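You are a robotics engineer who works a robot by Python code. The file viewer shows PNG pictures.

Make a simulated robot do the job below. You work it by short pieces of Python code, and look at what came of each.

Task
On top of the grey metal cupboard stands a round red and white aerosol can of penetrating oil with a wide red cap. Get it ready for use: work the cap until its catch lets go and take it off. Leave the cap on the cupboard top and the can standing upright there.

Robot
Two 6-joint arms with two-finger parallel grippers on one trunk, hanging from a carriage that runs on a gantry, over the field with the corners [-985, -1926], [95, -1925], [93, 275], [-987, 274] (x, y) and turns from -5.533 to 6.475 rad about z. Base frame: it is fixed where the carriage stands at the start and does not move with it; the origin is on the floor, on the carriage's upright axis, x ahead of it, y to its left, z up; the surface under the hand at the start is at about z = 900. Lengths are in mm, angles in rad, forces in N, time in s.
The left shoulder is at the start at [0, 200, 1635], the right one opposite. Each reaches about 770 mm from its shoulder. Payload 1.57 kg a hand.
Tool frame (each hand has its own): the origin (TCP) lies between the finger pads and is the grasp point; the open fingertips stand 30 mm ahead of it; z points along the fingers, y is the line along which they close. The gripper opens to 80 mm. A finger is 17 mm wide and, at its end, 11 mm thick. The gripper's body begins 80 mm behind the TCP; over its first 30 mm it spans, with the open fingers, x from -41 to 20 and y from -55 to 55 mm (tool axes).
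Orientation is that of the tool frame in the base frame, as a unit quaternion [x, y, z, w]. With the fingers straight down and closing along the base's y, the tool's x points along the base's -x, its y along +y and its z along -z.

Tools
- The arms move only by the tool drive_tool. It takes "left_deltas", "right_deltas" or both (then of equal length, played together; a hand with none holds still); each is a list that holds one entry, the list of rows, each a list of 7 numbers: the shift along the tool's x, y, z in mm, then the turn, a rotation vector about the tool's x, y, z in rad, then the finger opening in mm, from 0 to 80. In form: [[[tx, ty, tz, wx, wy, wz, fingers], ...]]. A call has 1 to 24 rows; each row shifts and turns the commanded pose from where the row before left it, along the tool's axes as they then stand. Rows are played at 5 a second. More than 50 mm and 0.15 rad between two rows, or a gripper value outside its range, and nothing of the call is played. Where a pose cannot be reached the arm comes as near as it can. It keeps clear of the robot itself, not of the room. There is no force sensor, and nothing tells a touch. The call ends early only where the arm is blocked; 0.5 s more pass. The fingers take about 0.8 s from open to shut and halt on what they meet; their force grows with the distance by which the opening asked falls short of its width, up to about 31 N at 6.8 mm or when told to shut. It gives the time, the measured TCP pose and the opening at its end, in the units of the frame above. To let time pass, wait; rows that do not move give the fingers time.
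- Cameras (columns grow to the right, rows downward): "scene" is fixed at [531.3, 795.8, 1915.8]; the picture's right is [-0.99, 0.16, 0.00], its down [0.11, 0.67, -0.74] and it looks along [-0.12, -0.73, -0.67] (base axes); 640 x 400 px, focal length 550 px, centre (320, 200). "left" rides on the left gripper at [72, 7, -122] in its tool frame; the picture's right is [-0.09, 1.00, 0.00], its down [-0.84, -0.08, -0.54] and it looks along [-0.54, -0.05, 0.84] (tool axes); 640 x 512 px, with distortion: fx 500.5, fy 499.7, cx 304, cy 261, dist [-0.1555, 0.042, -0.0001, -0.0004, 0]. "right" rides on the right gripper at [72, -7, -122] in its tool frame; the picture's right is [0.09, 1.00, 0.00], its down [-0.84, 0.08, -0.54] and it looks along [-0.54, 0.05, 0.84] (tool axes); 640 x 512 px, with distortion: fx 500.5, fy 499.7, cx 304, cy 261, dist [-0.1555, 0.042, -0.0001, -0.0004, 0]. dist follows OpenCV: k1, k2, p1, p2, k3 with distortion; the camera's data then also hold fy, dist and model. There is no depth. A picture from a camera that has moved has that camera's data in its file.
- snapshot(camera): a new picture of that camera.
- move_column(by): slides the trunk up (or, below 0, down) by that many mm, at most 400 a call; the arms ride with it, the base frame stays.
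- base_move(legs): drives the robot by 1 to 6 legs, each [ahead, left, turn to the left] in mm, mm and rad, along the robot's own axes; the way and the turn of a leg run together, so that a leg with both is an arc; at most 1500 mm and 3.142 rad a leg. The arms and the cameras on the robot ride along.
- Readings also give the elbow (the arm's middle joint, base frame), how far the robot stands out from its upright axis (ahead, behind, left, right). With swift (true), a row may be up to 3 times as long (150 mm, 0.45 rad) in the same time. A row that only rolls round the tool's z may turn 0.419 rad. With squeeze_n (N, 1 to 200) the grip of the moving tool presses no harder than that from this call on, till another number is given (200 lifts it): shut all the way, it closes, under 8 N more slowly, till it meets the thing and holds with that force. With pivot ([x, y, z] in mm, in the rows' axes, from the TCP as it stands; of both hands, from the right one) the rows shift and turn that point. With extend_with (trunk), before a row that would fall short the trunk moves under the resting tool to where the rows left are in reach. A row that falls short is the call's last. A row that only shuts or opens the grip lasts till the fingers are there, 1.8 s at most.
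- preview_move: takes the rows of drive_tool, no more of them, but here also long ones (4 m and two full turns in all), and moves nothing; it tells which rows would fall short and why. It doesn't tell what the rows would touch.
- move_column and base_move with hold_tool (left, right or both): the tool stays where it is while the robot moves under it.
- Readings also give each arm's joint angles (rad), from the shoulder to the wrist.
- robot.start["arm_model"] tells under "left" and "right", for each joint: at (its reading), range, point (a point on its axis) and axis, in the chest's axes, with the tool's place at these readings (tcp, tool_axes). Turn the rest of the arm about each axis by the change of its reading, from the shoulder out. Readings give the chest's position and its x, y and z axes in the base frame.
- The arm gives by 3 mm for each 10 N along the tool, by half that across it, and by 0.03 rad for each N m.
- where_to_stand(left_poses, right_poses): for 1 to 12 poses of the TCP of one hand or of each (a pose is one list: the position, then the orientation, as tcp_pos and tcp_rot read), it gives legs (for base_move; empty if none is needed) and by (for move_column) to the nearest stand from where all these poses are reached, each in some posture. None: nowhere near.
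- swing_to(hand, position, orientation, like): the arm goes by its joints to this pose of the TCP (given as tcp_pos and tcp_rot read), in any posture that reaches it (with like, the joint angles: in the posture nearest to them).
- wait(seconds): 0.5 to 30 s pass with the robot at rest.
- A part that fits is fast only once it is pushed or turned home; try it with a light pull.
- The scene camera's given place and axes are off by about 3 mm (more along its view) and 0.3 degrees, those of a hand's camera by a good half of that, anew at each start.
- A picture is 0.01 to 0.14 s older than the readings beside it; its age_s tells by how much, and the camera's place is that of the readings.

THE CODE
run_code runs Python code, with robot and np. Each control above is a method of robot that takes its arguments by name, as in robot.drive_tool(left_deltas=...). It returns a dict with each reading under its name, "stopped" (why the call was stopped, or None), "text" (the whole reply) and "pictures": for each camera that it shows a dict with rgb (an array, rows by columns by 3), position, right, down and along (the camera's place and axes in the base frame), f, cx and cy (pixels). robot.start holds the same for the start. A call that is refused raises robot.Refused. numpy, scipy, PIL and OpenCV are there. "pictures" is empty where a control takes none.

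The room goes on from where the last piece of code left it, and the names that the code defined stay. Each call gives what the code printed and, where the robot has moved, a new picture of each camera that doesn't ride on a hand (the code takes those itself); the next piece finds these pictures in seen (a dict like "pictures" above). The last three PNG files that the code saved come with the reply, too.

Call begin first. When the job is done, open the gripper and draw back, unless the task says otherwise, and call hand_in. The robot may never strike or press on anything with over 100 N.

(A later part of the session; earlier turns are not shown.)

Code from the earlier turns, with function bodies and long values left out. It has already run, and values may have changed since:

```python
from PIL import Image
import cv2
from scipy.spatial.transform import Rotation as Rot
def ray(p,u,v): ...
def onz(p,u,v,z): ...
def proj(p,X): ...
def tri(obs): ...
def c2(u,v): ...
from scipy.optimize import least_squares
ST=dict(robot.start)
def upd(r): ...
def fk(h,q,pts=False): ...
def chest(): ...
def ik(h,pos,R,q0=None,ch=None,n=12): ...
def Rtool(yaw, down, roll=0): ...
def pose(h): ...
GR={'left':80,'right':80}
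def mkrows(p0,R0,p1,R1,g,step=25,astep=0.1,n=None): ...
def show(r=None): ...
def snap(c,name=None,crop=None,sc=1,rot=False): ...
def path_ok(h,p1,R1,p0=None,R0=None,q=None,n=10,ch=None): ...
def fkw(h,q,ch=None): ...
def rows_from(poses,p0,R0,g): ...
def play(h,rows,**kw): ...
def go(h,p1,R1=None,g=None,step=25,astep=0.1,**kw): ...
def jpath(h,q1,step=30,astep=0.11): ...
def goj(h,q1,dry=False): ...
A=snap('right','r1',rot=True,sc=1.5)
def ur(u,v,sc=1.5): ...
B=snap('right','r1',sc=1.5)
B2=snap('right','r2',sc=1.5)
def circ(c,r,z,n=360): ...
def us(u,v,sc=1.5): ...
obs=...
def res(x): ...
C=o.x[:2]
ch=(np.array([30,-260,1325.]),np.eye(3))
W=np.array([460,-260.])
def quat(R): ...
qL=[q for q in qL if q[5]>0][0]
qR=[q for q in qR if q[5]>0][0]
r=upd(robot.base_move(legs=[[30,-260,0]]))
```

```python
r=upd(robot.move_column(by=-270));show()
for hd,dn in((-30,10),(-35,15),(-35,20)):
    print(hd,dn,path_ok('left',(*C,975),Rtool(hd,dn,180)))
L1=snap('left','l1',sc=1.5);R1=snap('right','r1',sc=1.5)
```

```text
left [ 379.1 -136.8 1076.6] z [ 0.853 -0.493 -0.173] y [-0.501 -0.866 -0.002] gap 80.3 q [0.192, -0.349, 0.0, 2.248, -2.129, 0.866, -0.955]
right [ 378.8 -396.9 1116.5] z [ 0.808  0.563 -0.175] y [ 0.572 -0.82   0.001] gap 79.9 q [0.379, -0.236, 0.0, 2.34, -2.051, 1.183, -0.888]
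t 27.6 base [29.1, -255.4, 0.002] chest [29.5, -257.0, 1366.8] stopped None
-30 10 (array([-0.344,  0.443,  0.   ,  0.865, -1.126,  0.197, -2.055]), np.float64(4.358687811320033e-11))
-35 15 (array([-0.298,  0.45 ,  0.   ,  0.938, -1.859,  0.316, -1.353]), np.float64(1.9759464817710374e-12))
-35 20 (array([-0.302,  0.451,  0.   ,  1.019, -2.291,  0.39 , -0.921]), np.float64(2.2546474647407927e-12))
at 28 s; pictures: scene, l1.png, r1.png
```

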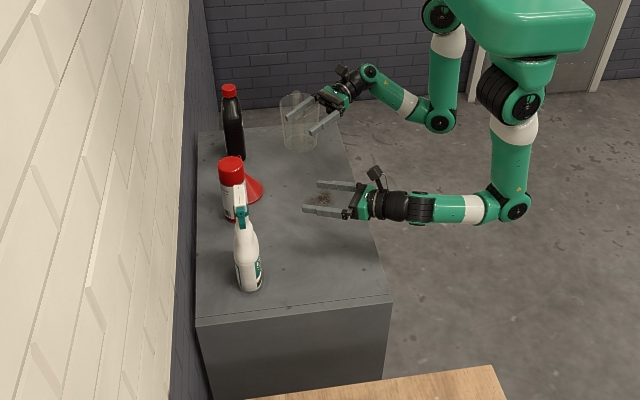

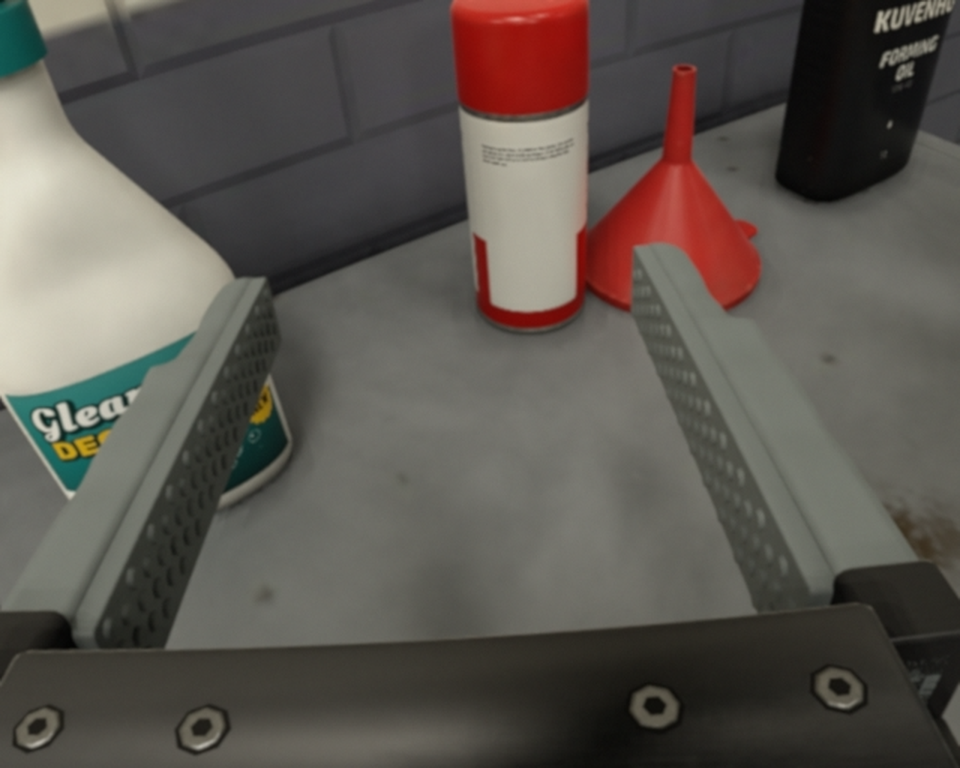

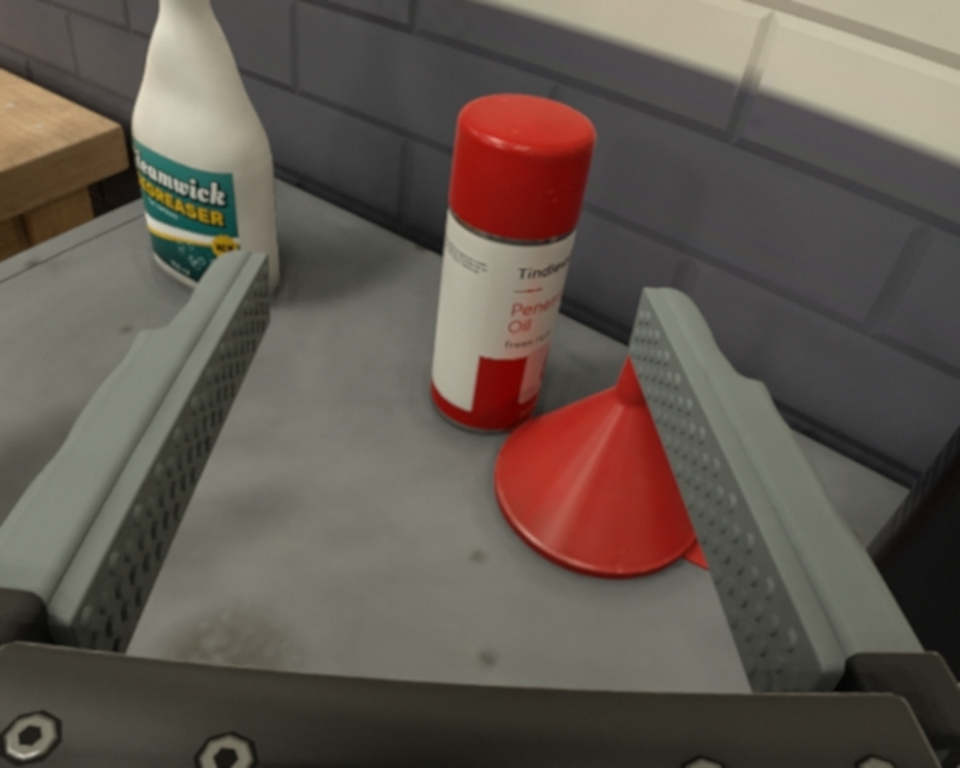

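```python
obs+=[(L1,'c',[us(*x) for x in[(460,99),(525,115),(588,98)]]),(L1,'b',[us(*x) for x in[(530,332),(490,323),(570,321)]]),
      (R1,'t',[us(*x) for x in[(457,120),(520,94),(595,135)]]),(R1,'c',[us(*x) for x in[(452,210),(520,239),(570,233)]]),(R1,'b',[us(*x) for x in[(490,434),(445,418)]])]
o=least_squares(res,[580,-295,33,1070,1027,900],diff_step=1e-4);print(o.x,np.array(o.fun))
C=o.x[:2]
def overlay(p,name,c,zs=(901,1030,1074),r=32.6,sc=1.5):
    im=cv2.resize(p['rgb'],None,fx=sc,fy=sc,interpolation=cv2.INTER_CUBIC)
    for z in zs:
        for u,v in proj(p,circ(c,r,z,60)):
            cv2.circle(im,(int(round((u+.5)*sc-.5)),int(round((v+.5)*sc-.5))),1,(0,255,255),-1)
    Image.fromarray(im).save(name+'.png')
RL=Rtool(-35,12,180)
go('left',np.r_[C,975]-RL[:,2]*95,RL)
L2=snap('left','l1',sc=1.5);overlay(L2,'l2',C)
show()
```

```text
[ 578.705 -295.688   32.693 1071.099 1030.235  902.002] [2.397 1.076 0.015 3.282 0.705 0.397 0.847 0.089 1.019 0.986 1.757 2.489
 0.367 2.239 0.482 1.418 0.095 0.826 1.501 0.251 1.092 0.711 0.21  0.91
 1.627 0.673 0.063 0.917 4.581 2.611 4.848 2.639 2.418 5.582 1.31  0.489
 0.068 0.746 2.983 4.792 3.698 1.971]
["left joints allow a turn about the tool's z of: [1.92, -4.014]"]
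left at [ 501.9 -242.   994.4] err [-0.686  0.389 -0.352] rot err [-0.121 -0.05   0.173] gap 80.3
left [ 501.9 -242.   994.4] z [ 0.803 -0.559 -0.206] y [-0.571 -0.821  0.001] gap 80.3 q [-0.197, 0.096, 0.0, 1.499, -2.1, 0.469, -1.08]
right [ 378.7 -397.5 1115.3] z [ 0.807  0.563 -0.179] y [ 0.572 -0.82  -0.   ] gap 79.9 q [0.379, -0.237, 0.0, 2.339, -2.051, 1.183, -0.89]
t 29.7 base [29.1, -255.4, 0.002] chest [29.4, -257.0, 1366.8] stopped None
at 30 s; pictures: scene, l1.png, l2.png
```

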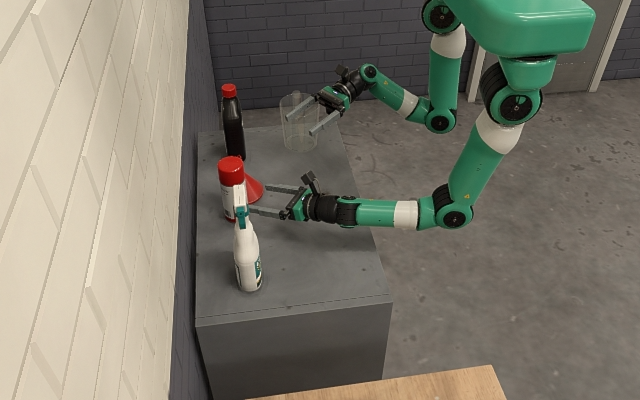

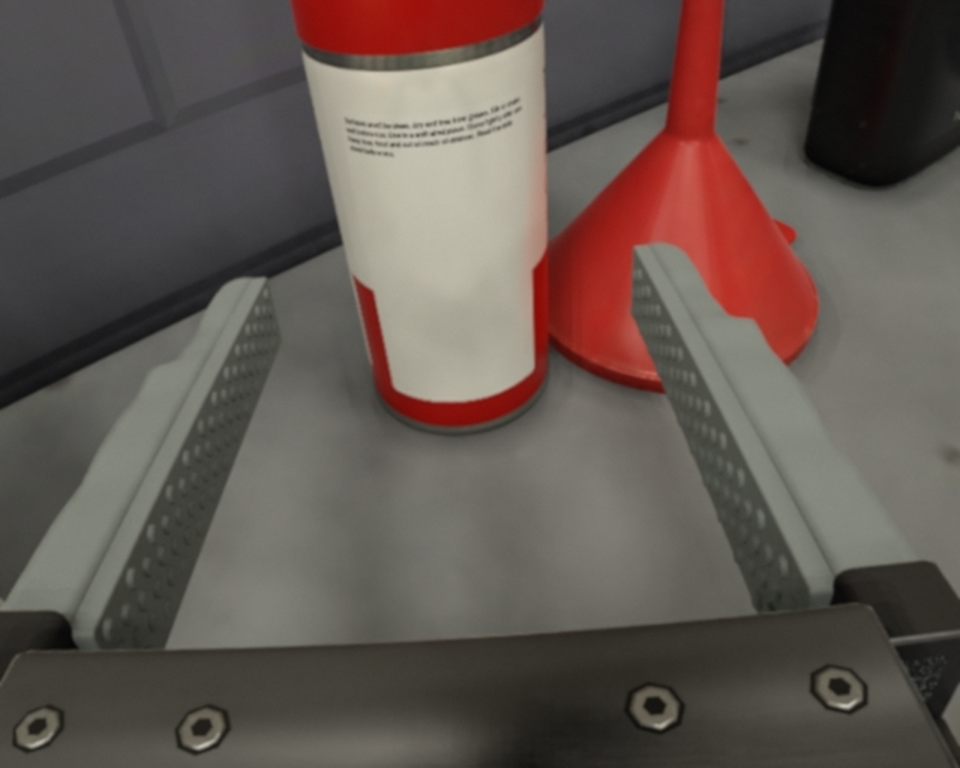

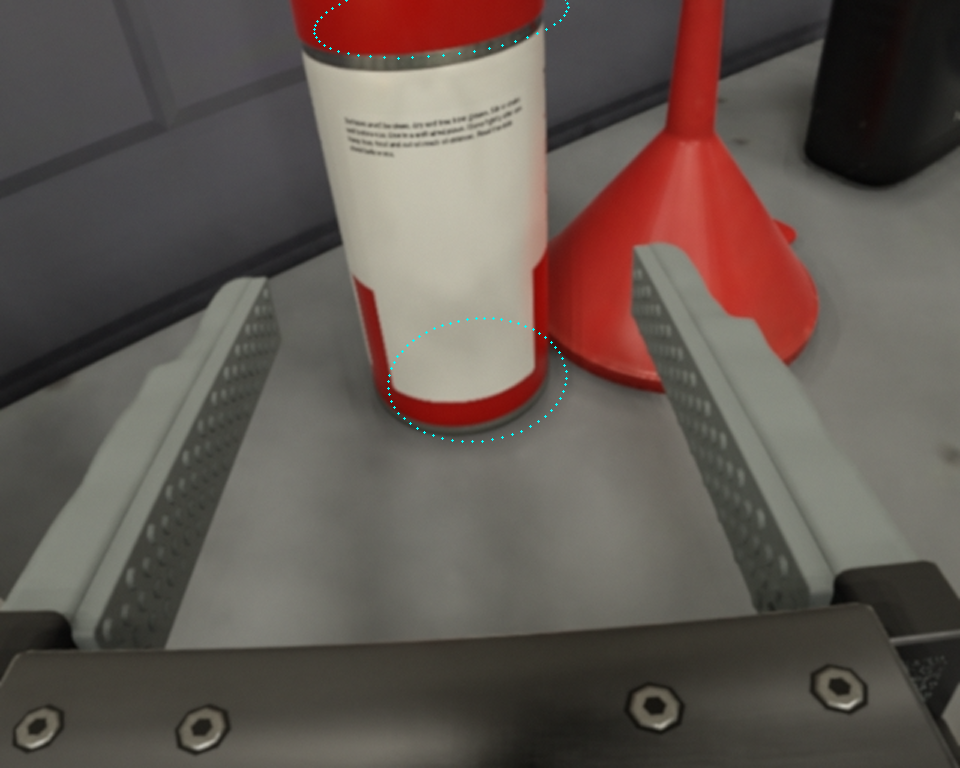

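```python
def intool(h,p):
    t,R=pose(h);q=dict(p);q['position']=R.T@(np.array(p['position'])-t)
    for k in('right','down','along'):q[k]=R.T@np.array(p[k])
    return q
Lt=intool('left',L2);R2=snap('right','r1',sc=1.5);Rt=intool('right',R2)
for n,c,pts in(('L',Lt,[(266,278),(634,246),(280,335),(632,305)]),('R',Rt,[(267,255),(644,288),(270,318),(630,350)])):
    print(n,c['position'],c['along'],[onz(c,*us(*x),30) for x in pts])
def fitc(obs_,x0,r=32.7,zz={'t':1071,'c':1030,'b':902}):
    def f(x):
        o=[]
        for p,k,pts in obs_:
            uv=proj(p,circ(x[:2],r-(1 if k=='b' else 0),zz[k],1500))
            for q in pts:o.append(np.min(np.linalg.norm(uv-q,axis=1)))
        return o
    o=least_squares(f,x0,diff_step=1e-4);return o.x,np.array(o.fun)
def axis_lat(p,l,r_):
    o,d1=ray(p,*l);o,d2=ray(p,*r_)
    a1=np.arctan2(d1[1],d1[0]);a2=np.arctan2(d2[1],d2[0]);a=(a1+a2)/2;D=32.7/np.sin(abs(a1-a2)/2)
    return o[:2]+D*np.array([np.cos(a),np.sin(a)])
print('L2',axis_lat(L2,us(303,56),us(544,30)),axis_lat(L2,us(352,276),us(547,255)))
print('L1',axis_lat(L1,us(461,110),us(589,105)))
print('R1',axis_lat(R1,us(447,215),us(575,237)))
print('B2',axis_lat(B2,us(338,440),us(507,460)),'B',axis_lat(B,us(387,180),us(541,200)),'A',axis_lat(A,ur(456,425),ur(604,436)))
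overlay(R2,'r2',C)
```

```text
L [  71.402    6.004 -123.885] [-0.538 -0.05   0.841] [array([  7.193, -42.851,  30.   ]), array([ 7.179, 39.27 , 30.   ]), array([ -7.473, -42.778,  30.   ]), array([-7.301, 39.172, 30.   ])]
R [  70.11    -6.745 -122.074] [-0.538  0.051  0.841] [array([  4.491, -41.974,  30.   ]), array([ 4.166, 41.749, 30.   ]), array([-11.023, -41.834,  30.   ]), array([-11.872,  41.946,  30.   ])]
L2 [ 587.952 -295.451] [ 589.323 -296.239]
L1 [ 592.42  -299.544]
R1 [ 581.659 -295.532]
B2 [ 581.423 -295.877] B [ 580.295 -295.102] A [ 583.009 -295.125]
at 30 s; pictures: r1.png, r2.png
```

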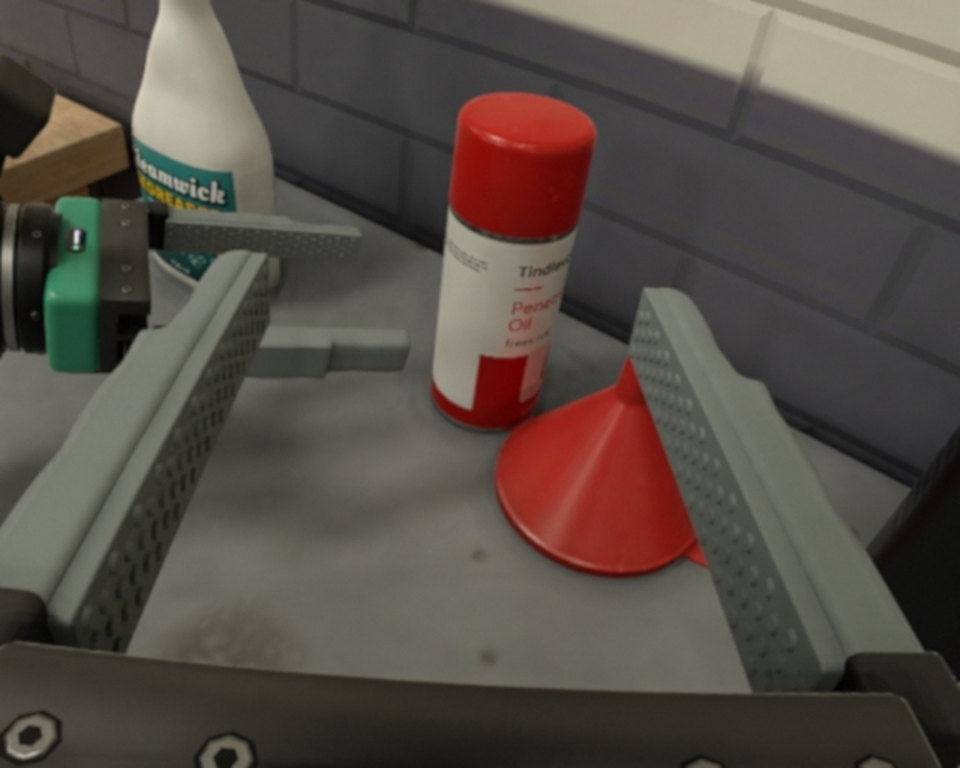

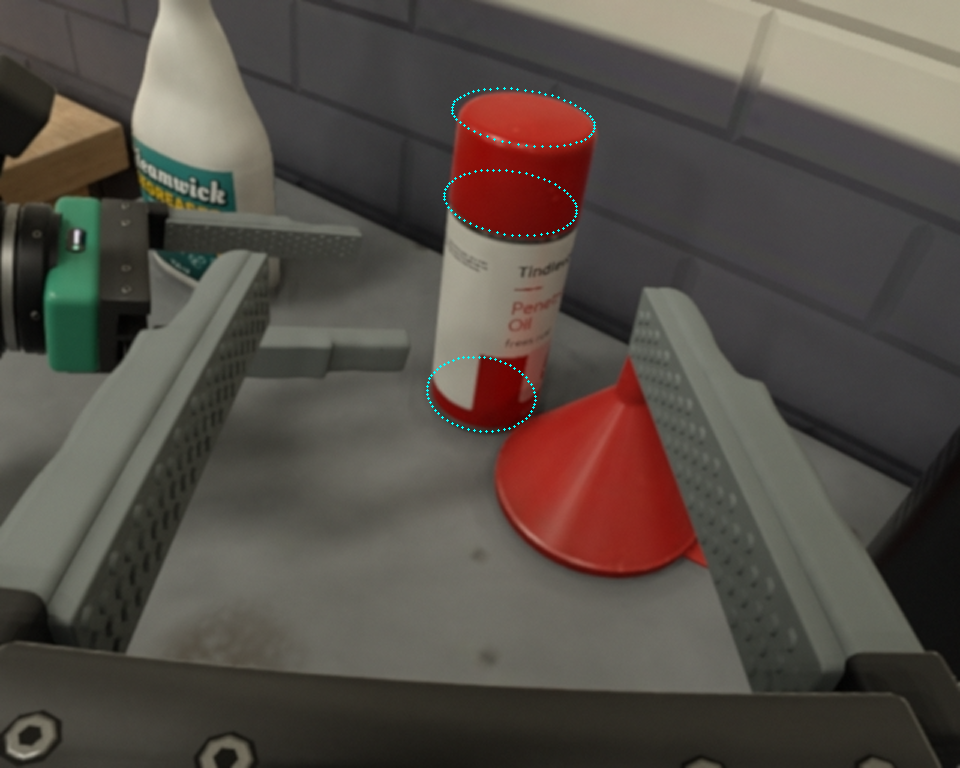

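```python
C=np.array([582.5,-295.5])
go('left',np.r_[C,980]-RL[:,2]*60,RL,step=15)
go('left',np.r_[C,980]+RL[:,2]*2,RL,step=12)
L3=snap('left','l1',sc=1.5);R3=snap('right','r1',sc=1.5)
```

```text
["left joints allow a turn about the tool's z of: [1.92, -4.014]"]
left at [ 535.5 -262.7  990.5] err [ 1.075 -0.863 -1.975] rot err [-0.053 -0.072  0.088] gap 80.3
["left joints allow a turn about the tool's z of: [1.396, -4.538]"]
left at [ 583.3 -296.1  978.6] err [-0.803  0.522 -0.984] rot err [-0.037 -0.077  0.242] gap 80.3
at 33 s; pictures: scene, l1.png, r1.png
```

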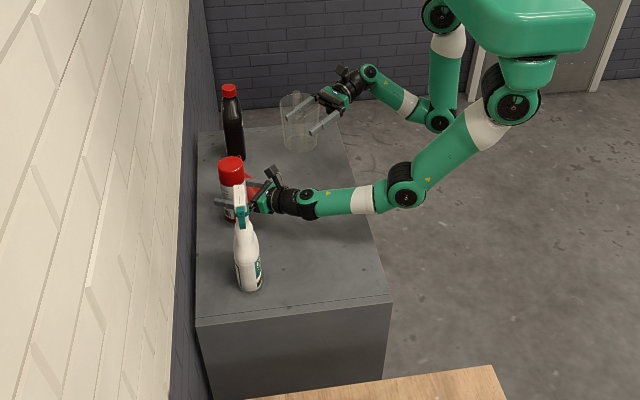

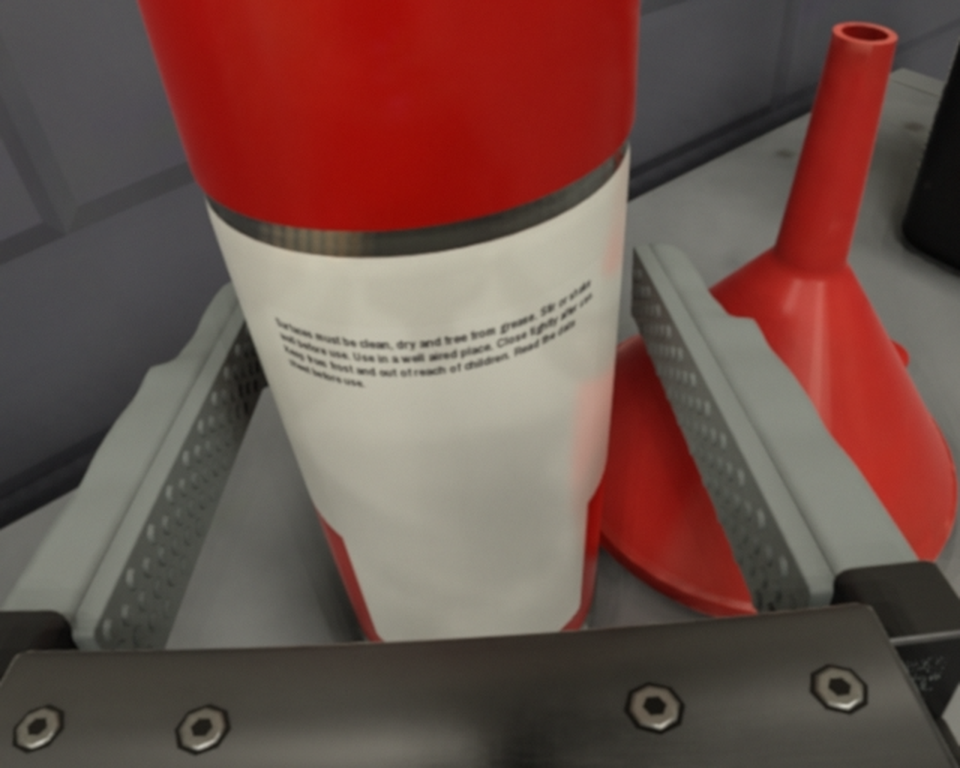

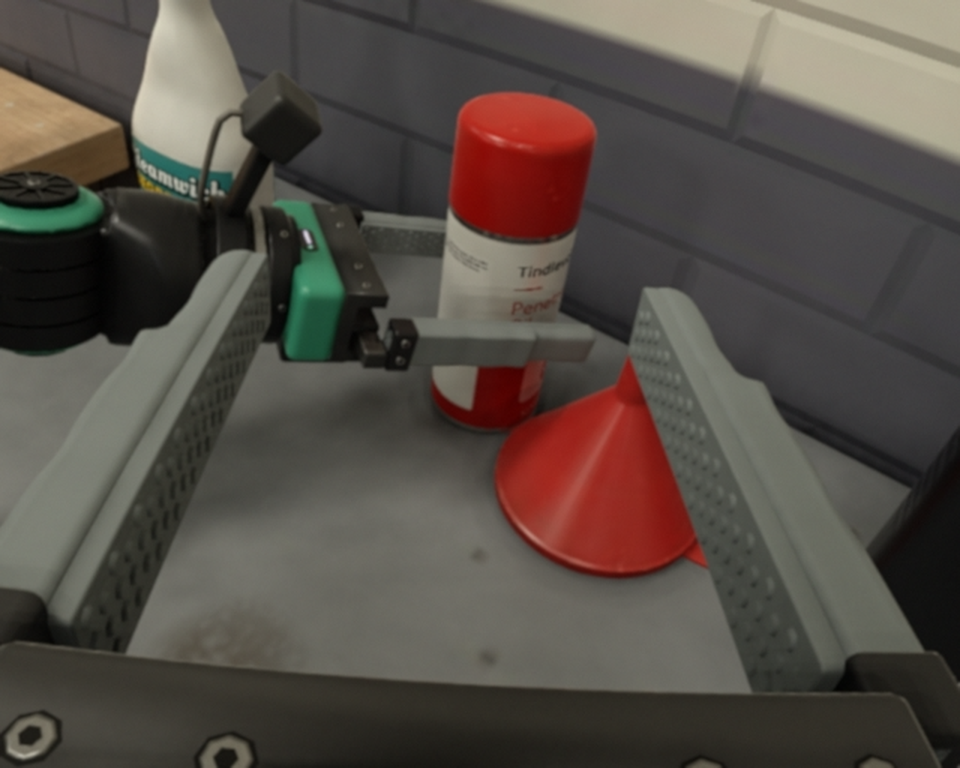

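```python
def grip(h,g,n=1,**kw):
    GR[h]=g;r=play(h,[[0,0,0,0,0,0,float(g)]]*n,**kw);print(h,'gap',ST[h+'_finger_gap'],pose(h)[0]);return r
grip('left',70);grip('left',62);grip('left',0,2)
pL0,RL0=pose('left');print(pL0)
R4=snap('right','r0',sc=1.5)
go('left',pL0+[-3,4,15],RL0,step=8)
R5=snap('right','r1',sc=1.5)
```

```text
["left joints allow a turn about the tool's z of: [1.396, -4.538]"]
left gap 69.8 [ 583.6 -295.4  979.2]
["left joints allow a turn about the tool's z of: [1.396, -4.538]"]
left gap 65.8 [ 583.3 -295.3  979.3]
["left joints allow a turn about the tool's z of: [1.396, -4.538]"]
left gap 65.4 [ 583.7 -295.4  979.3]
[ 583.7 -295.4  979.3]
["left joints allow a turn about the tool's z of: [1.571, -4.363]"]
left at [ 581.7 -292.   993.7] err [ 1.  -0.6 -0.6] rot err [0.049 0.153 0.005] gap 65.4
at 36 s; pictures: scene, r0.png, r1.png
```

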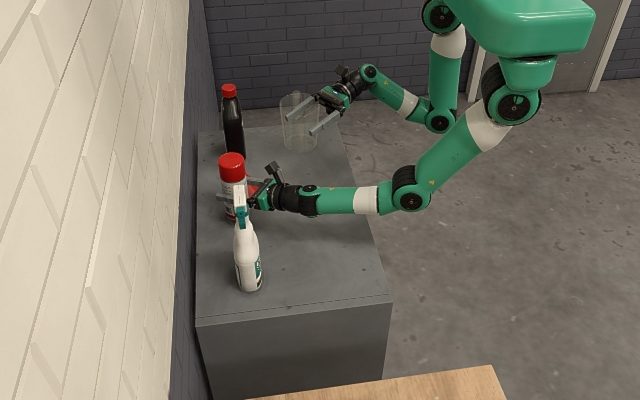

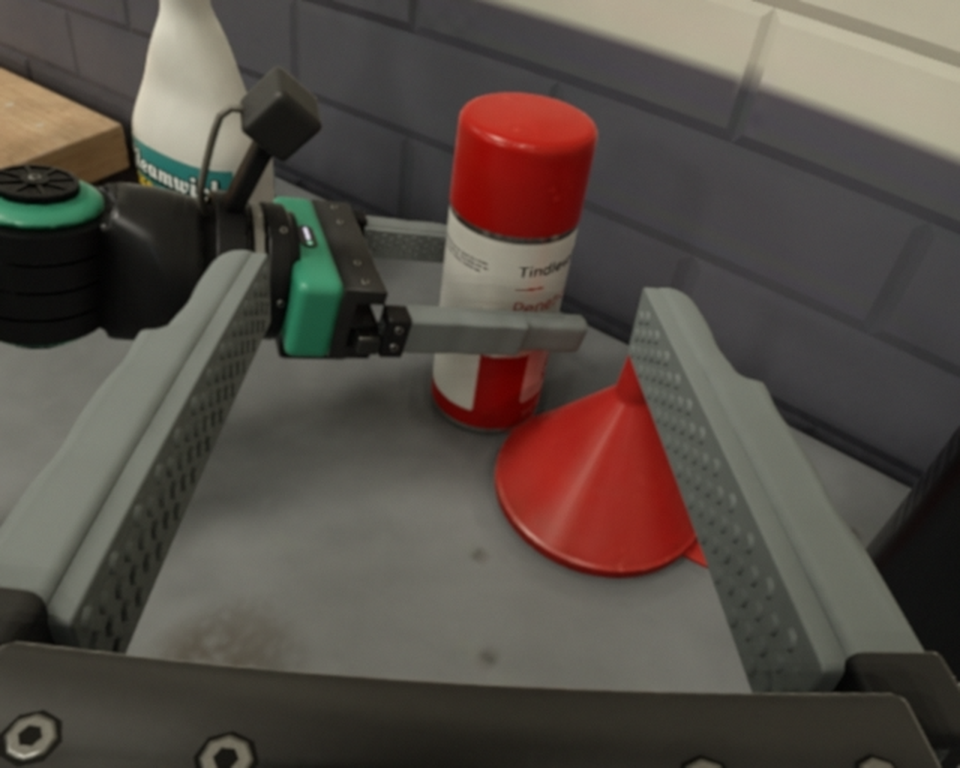

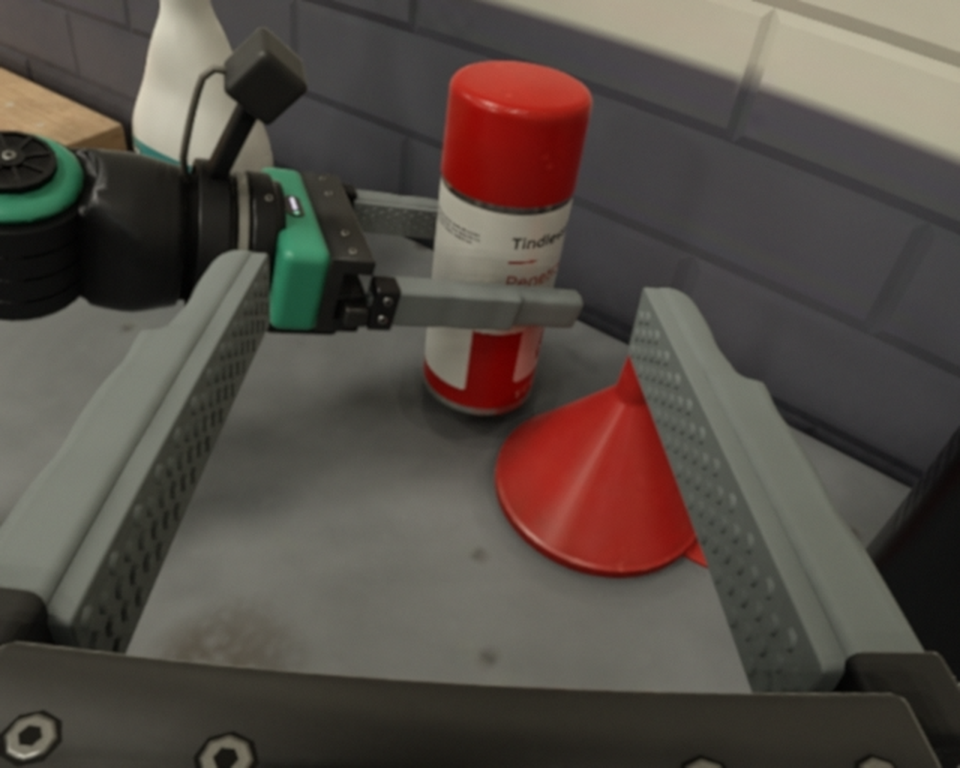

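```python
def play(h,rows,**kw):
    for i in range(0,len(rows),24):
        r=upd(robot.drive_tool(**{h+'_deltas':[rows[i:i+24]]},**kw))
        extra=[l for l in r['text'].split('\n') if not any(l.startswith(k) for k in('clock','left_','right_','trunk travel','robot x','stands out','chest','left joints allow','right joints allow'))]
        if extra: print(extra)
        if r['stopped'] or any('short' in l for l in extra): print('STOPPED',r['stopped']);break
    return r
def Rz(d):return Rot.from_rotvec([0,0,np.radians(d)]).as_matrix()
W=np.array([480,-240.]);RLw=Rz(-10)@RL0
print(path_ok('left',np.r_[W,994],RLw))
go('left',[540,-258,996],RL0,step=15)
go('left',np.r_[W,994],RLw,step=15)
go('left',np.r_[W,979],RLw,step=5)
for hd in (25,45,70):
    for z in (1053,1125):print(hd,z,path_ok('right',np.r_[W,z],Rtool(hd,8,180)))
R6=snap('right','r1',sc=1.5);overlay(R6,'r1',W);L6=snap('left','l1',sc=1.5)
```

```text
(array([-0.088,  0.093,  0.   ,  1.507, -1.925,  0.74 , -1.284]), np.float64(8.522190414312647e-13))
left at [ 538.5 -258.5  997. ] err [-1.5 -0.5  1. ] rot err [0.065 0.148 0.159] gap 65.4
left at [ 479.9 -238.   994.6] err [-0.1  2.   0.6] rot err [ 0.019 -0.319  0.072] gap 65.4
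left at [ 480.5 -241.4  980. ] err [ 0.5 -1.4  1. ] rot err [-0.024 -0.049  0.277] gap 65.4
25 1053 (array([-0.391,  0.022,  0.   ,  1.749, -2.862,  0.338, -0.27 ]), np.float64(16.924803421698623))
25 1125 (array([-0.348,  0.07 ,  0.   ,  1.992, -2.862,  0.631, -0.238]), np.float64(27.334303047414014))
45 1053 (array([-0.199,  0.094,  0.   ,  1.685, -2.082,  0.679, -1.039]), np.float64(9.870974798995255e-13))
45 1125 (array([-0.199,  0.145,  0.   ,  1.931, -2.331,  0.857, -0.695]), np.float64(2.7286310441881636e-12))
70 1053 (array([-0.019,  0.356,  0.   ,  1.312, -1.756,  1.222, -1.414]), np.float64(2.1214843057752524e-11))
70 1125 (array([-0.019,  0.382,  0.   ,  1.577, -1.849,  1.29 , -1.117]), np.float64(7.222218815040203e-13))
at 40 s; pictures: scene, r1.png, l1.png
```

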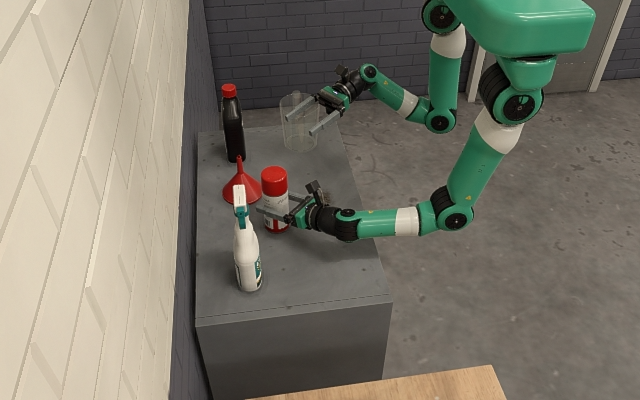

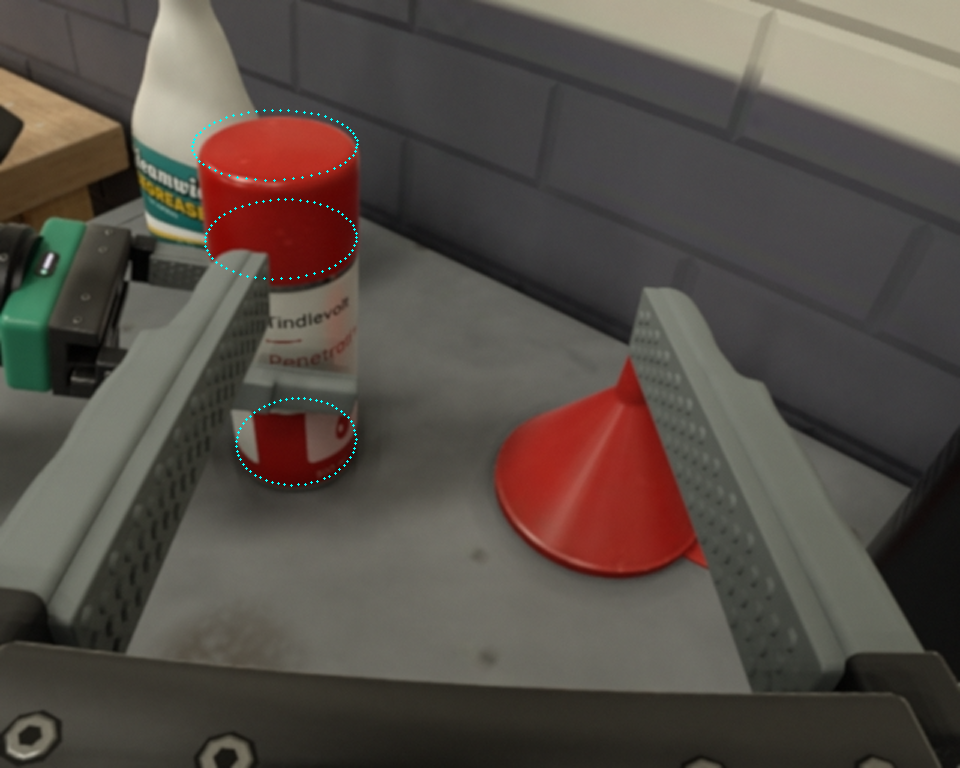

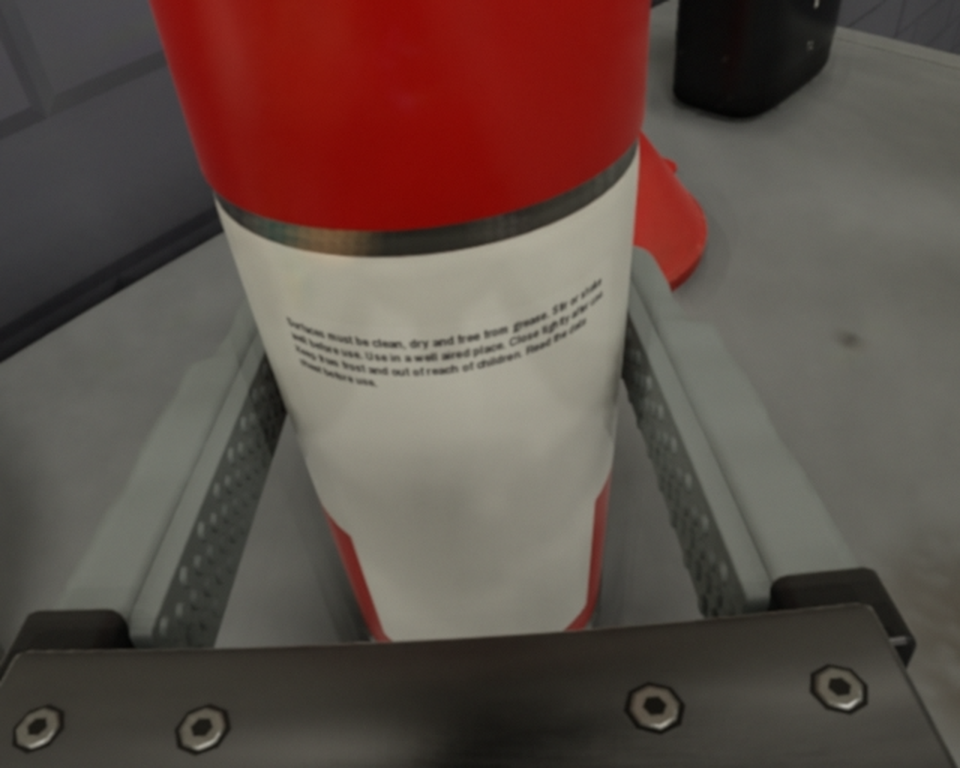

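```python
RR=Rtool(48,8,180)
Wc=np.array([479.8,-241.5])
go('right',np.r_[Wc,1052]-RR[:,2]*85,RR,step=20)
R7=snap('right','r1',sc=1.5);overlay(R7,'r2',Wc);show()
```

```text
right at [ 422.6 -302.8 1064. ] err [-0.877  1.253  0.17 ] rot err [ 0.166 -0.216 -0.426] gap 79.9
left [ 480.6 -241.4  980. ] z [ 0.69  -0.692 -0.211] y [-0.708 -0.706  0.001] gap 65.4 q [-0.093, 0.105, 0.0, 1.429, -1.854, 0.712, -1.377]
right [ 422.6 -302.8 1064. ] z [ 0.669  0.731 -0.135] y [ 0.738 -0.675  0.001] gap 79.9 q [0.049, -0.08, 0.0, 1.93, -1.95, 0.967, -1.124]
t 41.7 base [29.1, -255.4, 0.002] chest [29.6, -257.0, 1366.9] stopped None
at 42 s; pictures: scene, r1.png, r2.png
```

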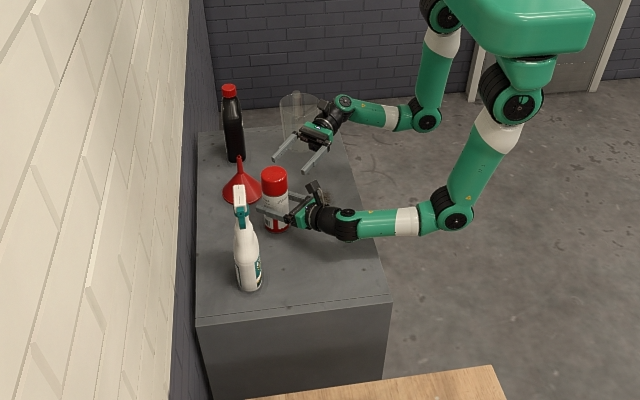

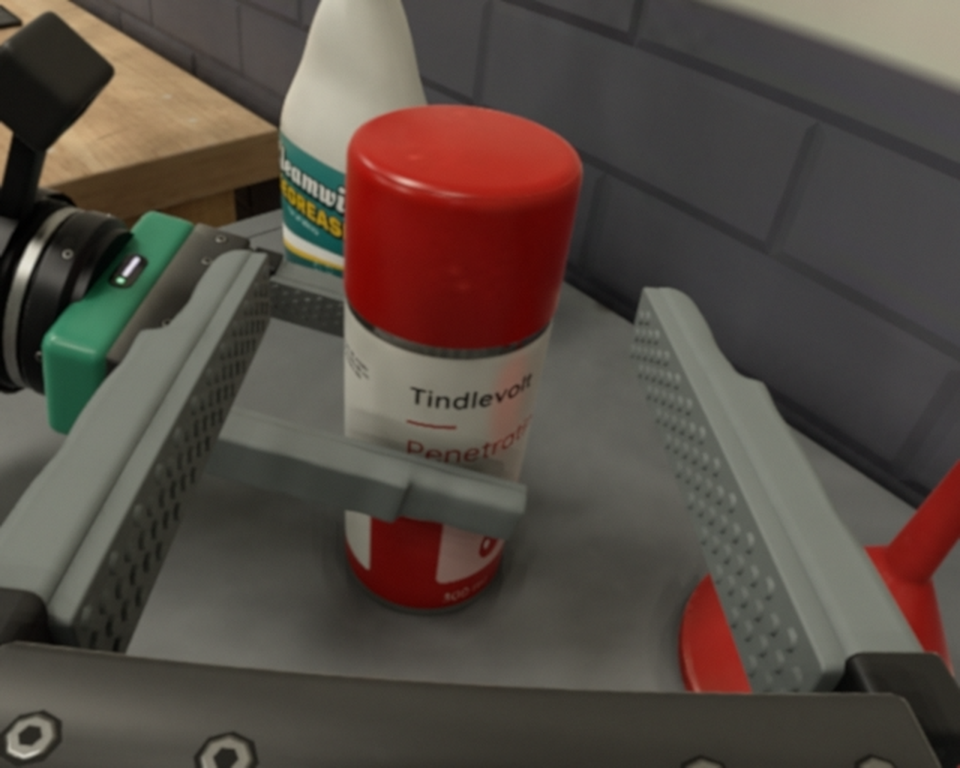

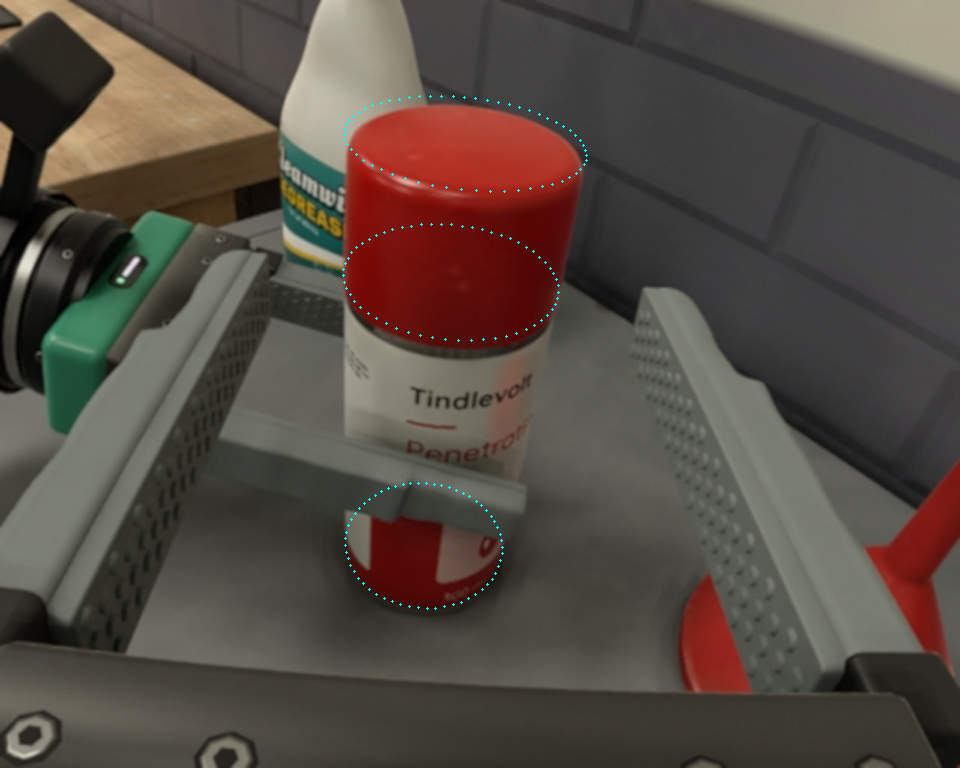

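```python
go('right',np.r_[Wc,1051]+RR[:,2]*1,RR,step=12)
R8=snap('right','r0',sc=1.5)
grip('right',70);grip('right',62);grip('right',0,2)
R9=snap('right','r1',sc=1.5);L9=snap('left','l1',sc=1.5);show()
```

```text
right at [ 482.9 -240.5 1051. ] err [2.437 0.264 0.139] rot err [-0.172  0.284  0.471] gap 79.9
right gap 70.0 [ 483.  -240.6 1051.1]
right gap 64.5 [ 482.4 -240.  1051.3]
right gap 64.3 [ 482.4 -240.8 1051.5]
left [ 480.9 -241.6  980.1] z [ 0.688 -0.694 -0.214] y [-0.71  -0.704 -0.001] gap 65.4 q [-0.093, 0.106, 0.0, 1.428, -1.855, 0.712, -1.377]
right [ 482.4 -240.8 1051.5] z [ 0.656  0.741 -0.141] y [ 0.749 -0.663 -0.003] gap 64.3 q [-0.157, 0.127, 0.0, 1.637, -1.998, 0.763, -1.121]
t 46.0 base [29.1, -255.4, 0.002] chest [29.6, -256.9, 1366.8] stopped None
at 46 s; pictures: scene, r0.png, r1.png, l1.png
```

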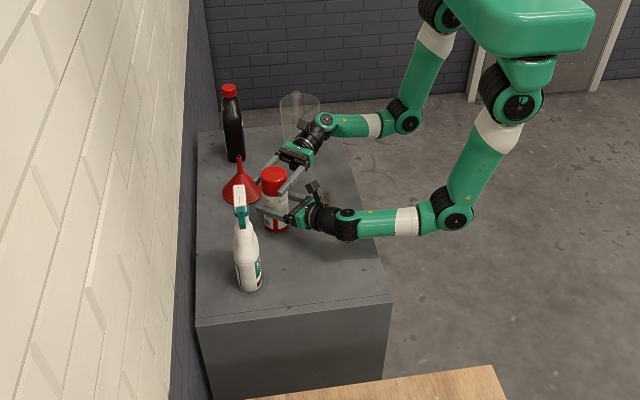

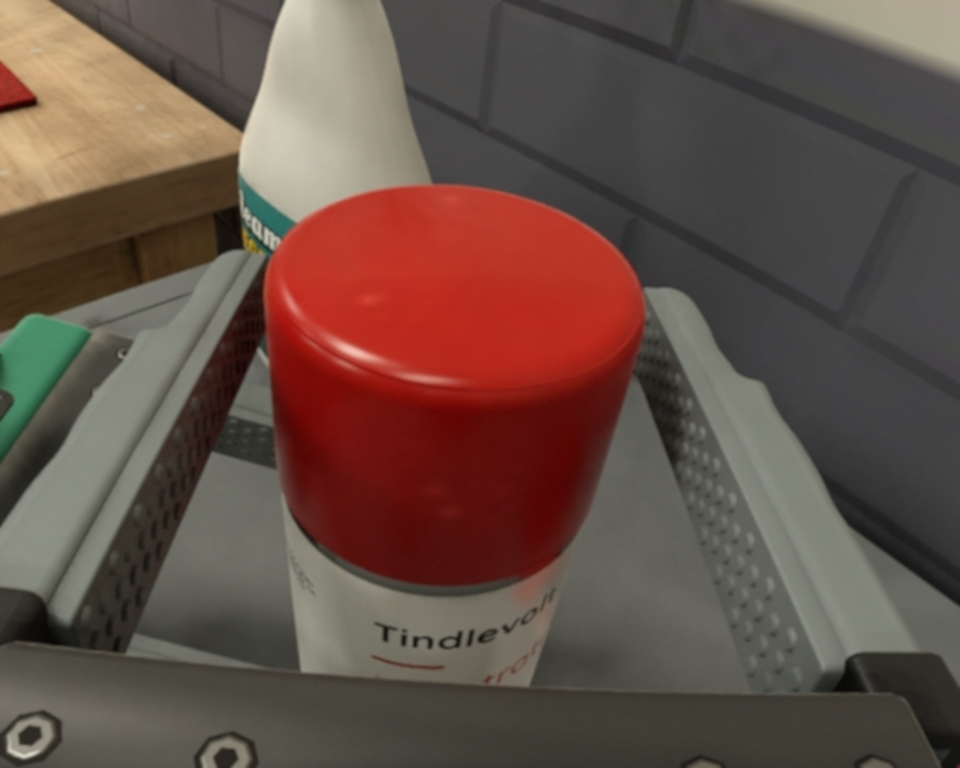

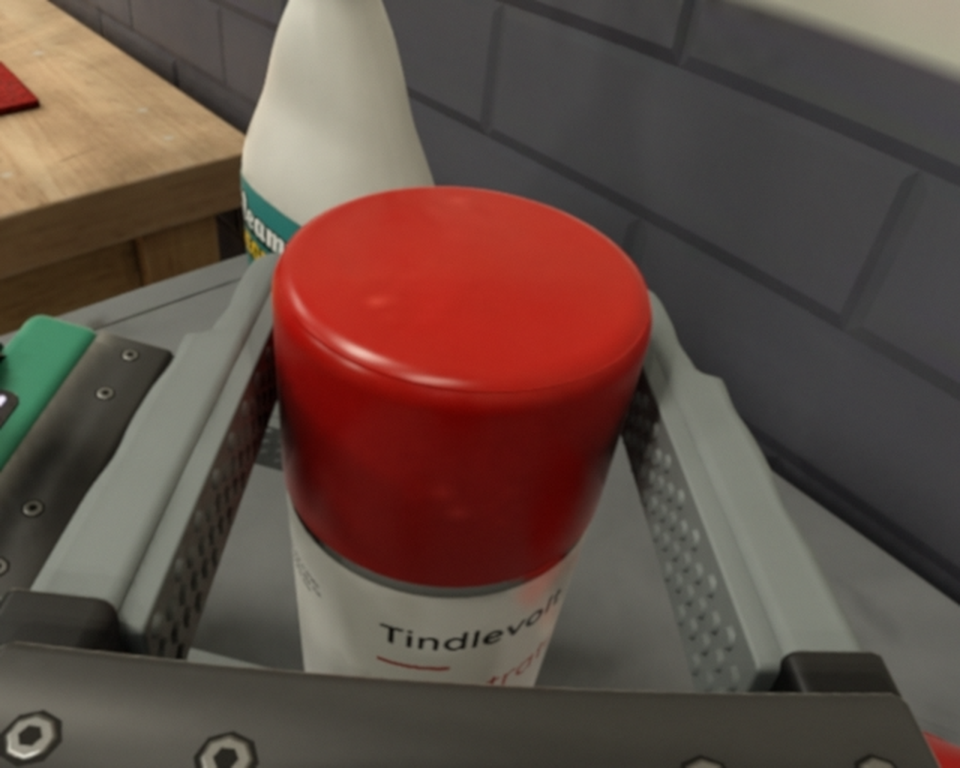

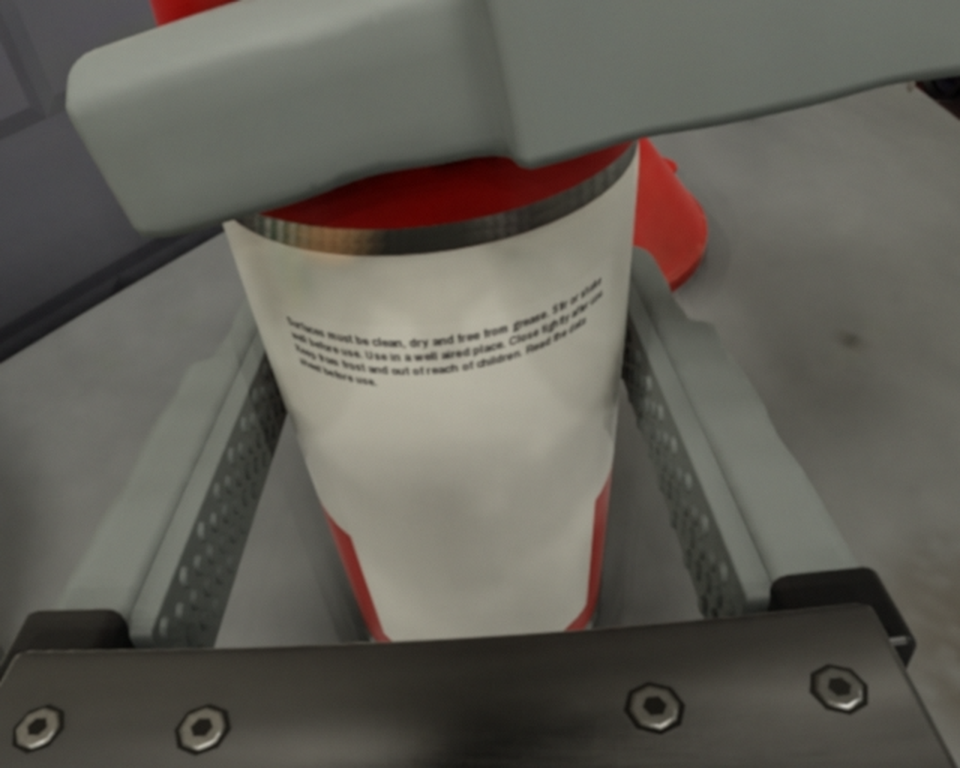

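```python
pR0,RR0=pose('right');pLw,RLw=pose('left')
def rel(h,d,rv=(0,0,0),n=1,**kw):
    p,R=pose(h)
    rows=mkrows(p,R,p+np.array(d,float),Rot.from_rotvec(rv).as_matrix()@R,GR[h],n=n)
    return play(h,rows,**kw)
def st():
    a,Ra=pose('right');b,Rb=pose('left')
    print('R',a-pR0,np.degrees(Rot.from_matrix(Ra@RR0.T).as_rotvec()),ST['right_finger_gap'],'| L',b-pLw,np.degrees(Rot.from_matrix(Rb@RLw.T).as_rotvec()),ST['left_finger_gap'])
for i in range(3):
    rel('right',(0,0,3),n=2);st()
R10=snap('right','r1',sc=1.5);L10=snap('left','l1',sc=1.5)
```

```text
R [-0.4 -0.5  0.1] [-0.056  0.152  0.143] 64.3 | L [1.1 1.3 0.2] [-0.144 -0.114 -0.073] 65.4
R [-1.2 -0.1  5.4] [-0.031  0.068 -0.035] 64.3 | L [-0.2  0.7  0. ] [-0.227 -0.08  -0.139] 65.4
R [-1.1  0.   7.6] [-0.041  0.064 -0.183] 64.3 | L [-0.1  0.7  0. ] [-0.211 -0.087  0.009] 65.4
at 49 s; pictures: scene, r1.png, l1.png
```

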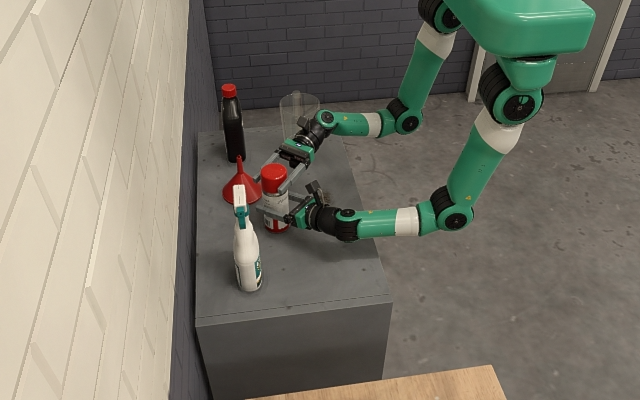

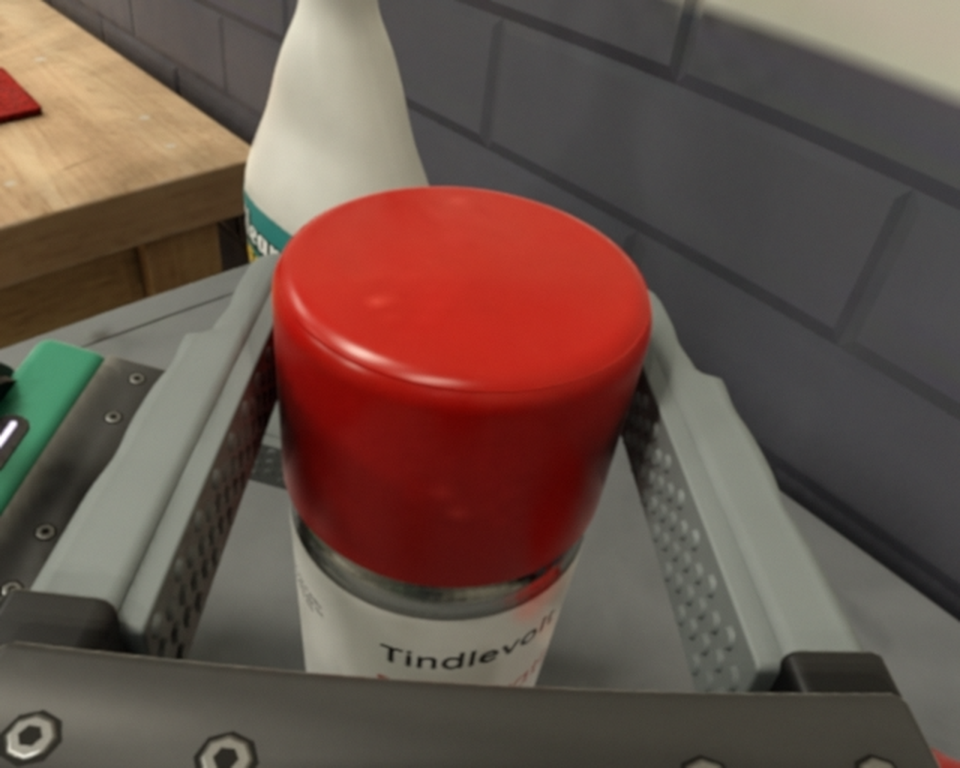

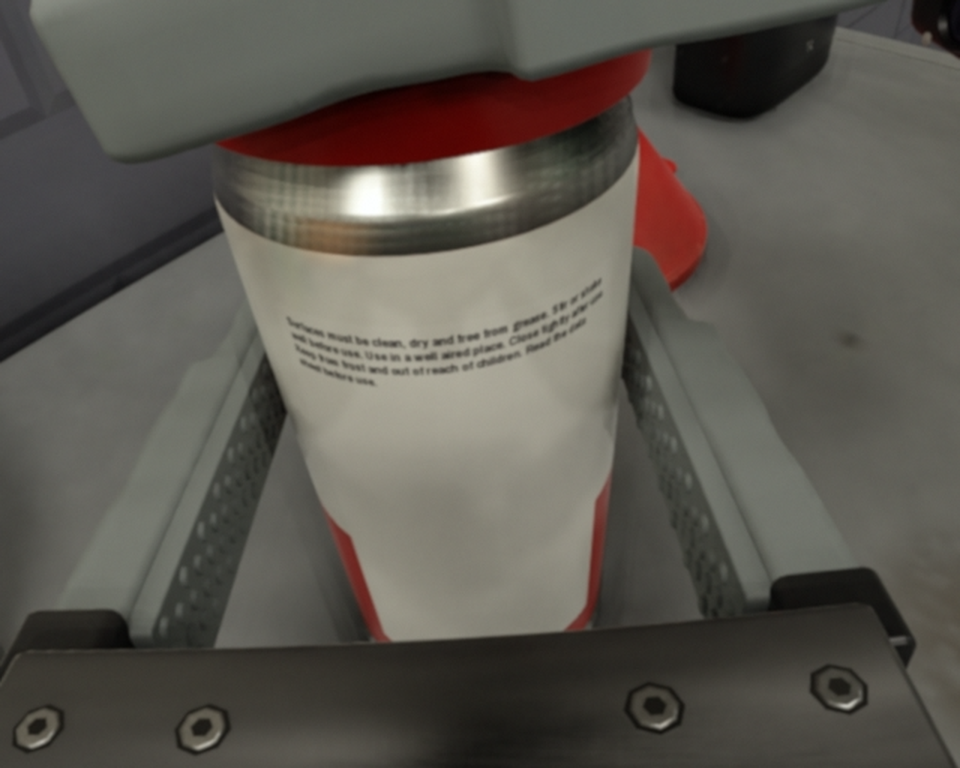

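```python
rel('right',(0,0,20),n=4);st()
rel('right',(0,0,45),n=5);st()
R11=snap('right','r1',sc=1.5);L11=snap('left','l1',sc=1.5);S11=snap('scene','s1',crop=(190,100,400,300),sc=4)
```

```text
R [-1.2  0.9 28.5] [0. 0. 0.] 64.3 | L [-0.1  0.7  0. ] [-0.211 -0.087  0.009] 65.4
R [-1.7 -0.7 72.3] [-0.025  0.083  0.178] 64.3 | L [0.  0.7 0. ] [-0.227 -0.08  -0.139] 65.4
at 52 s; pictures: scene, r1.png, l1.png, s1.png
```

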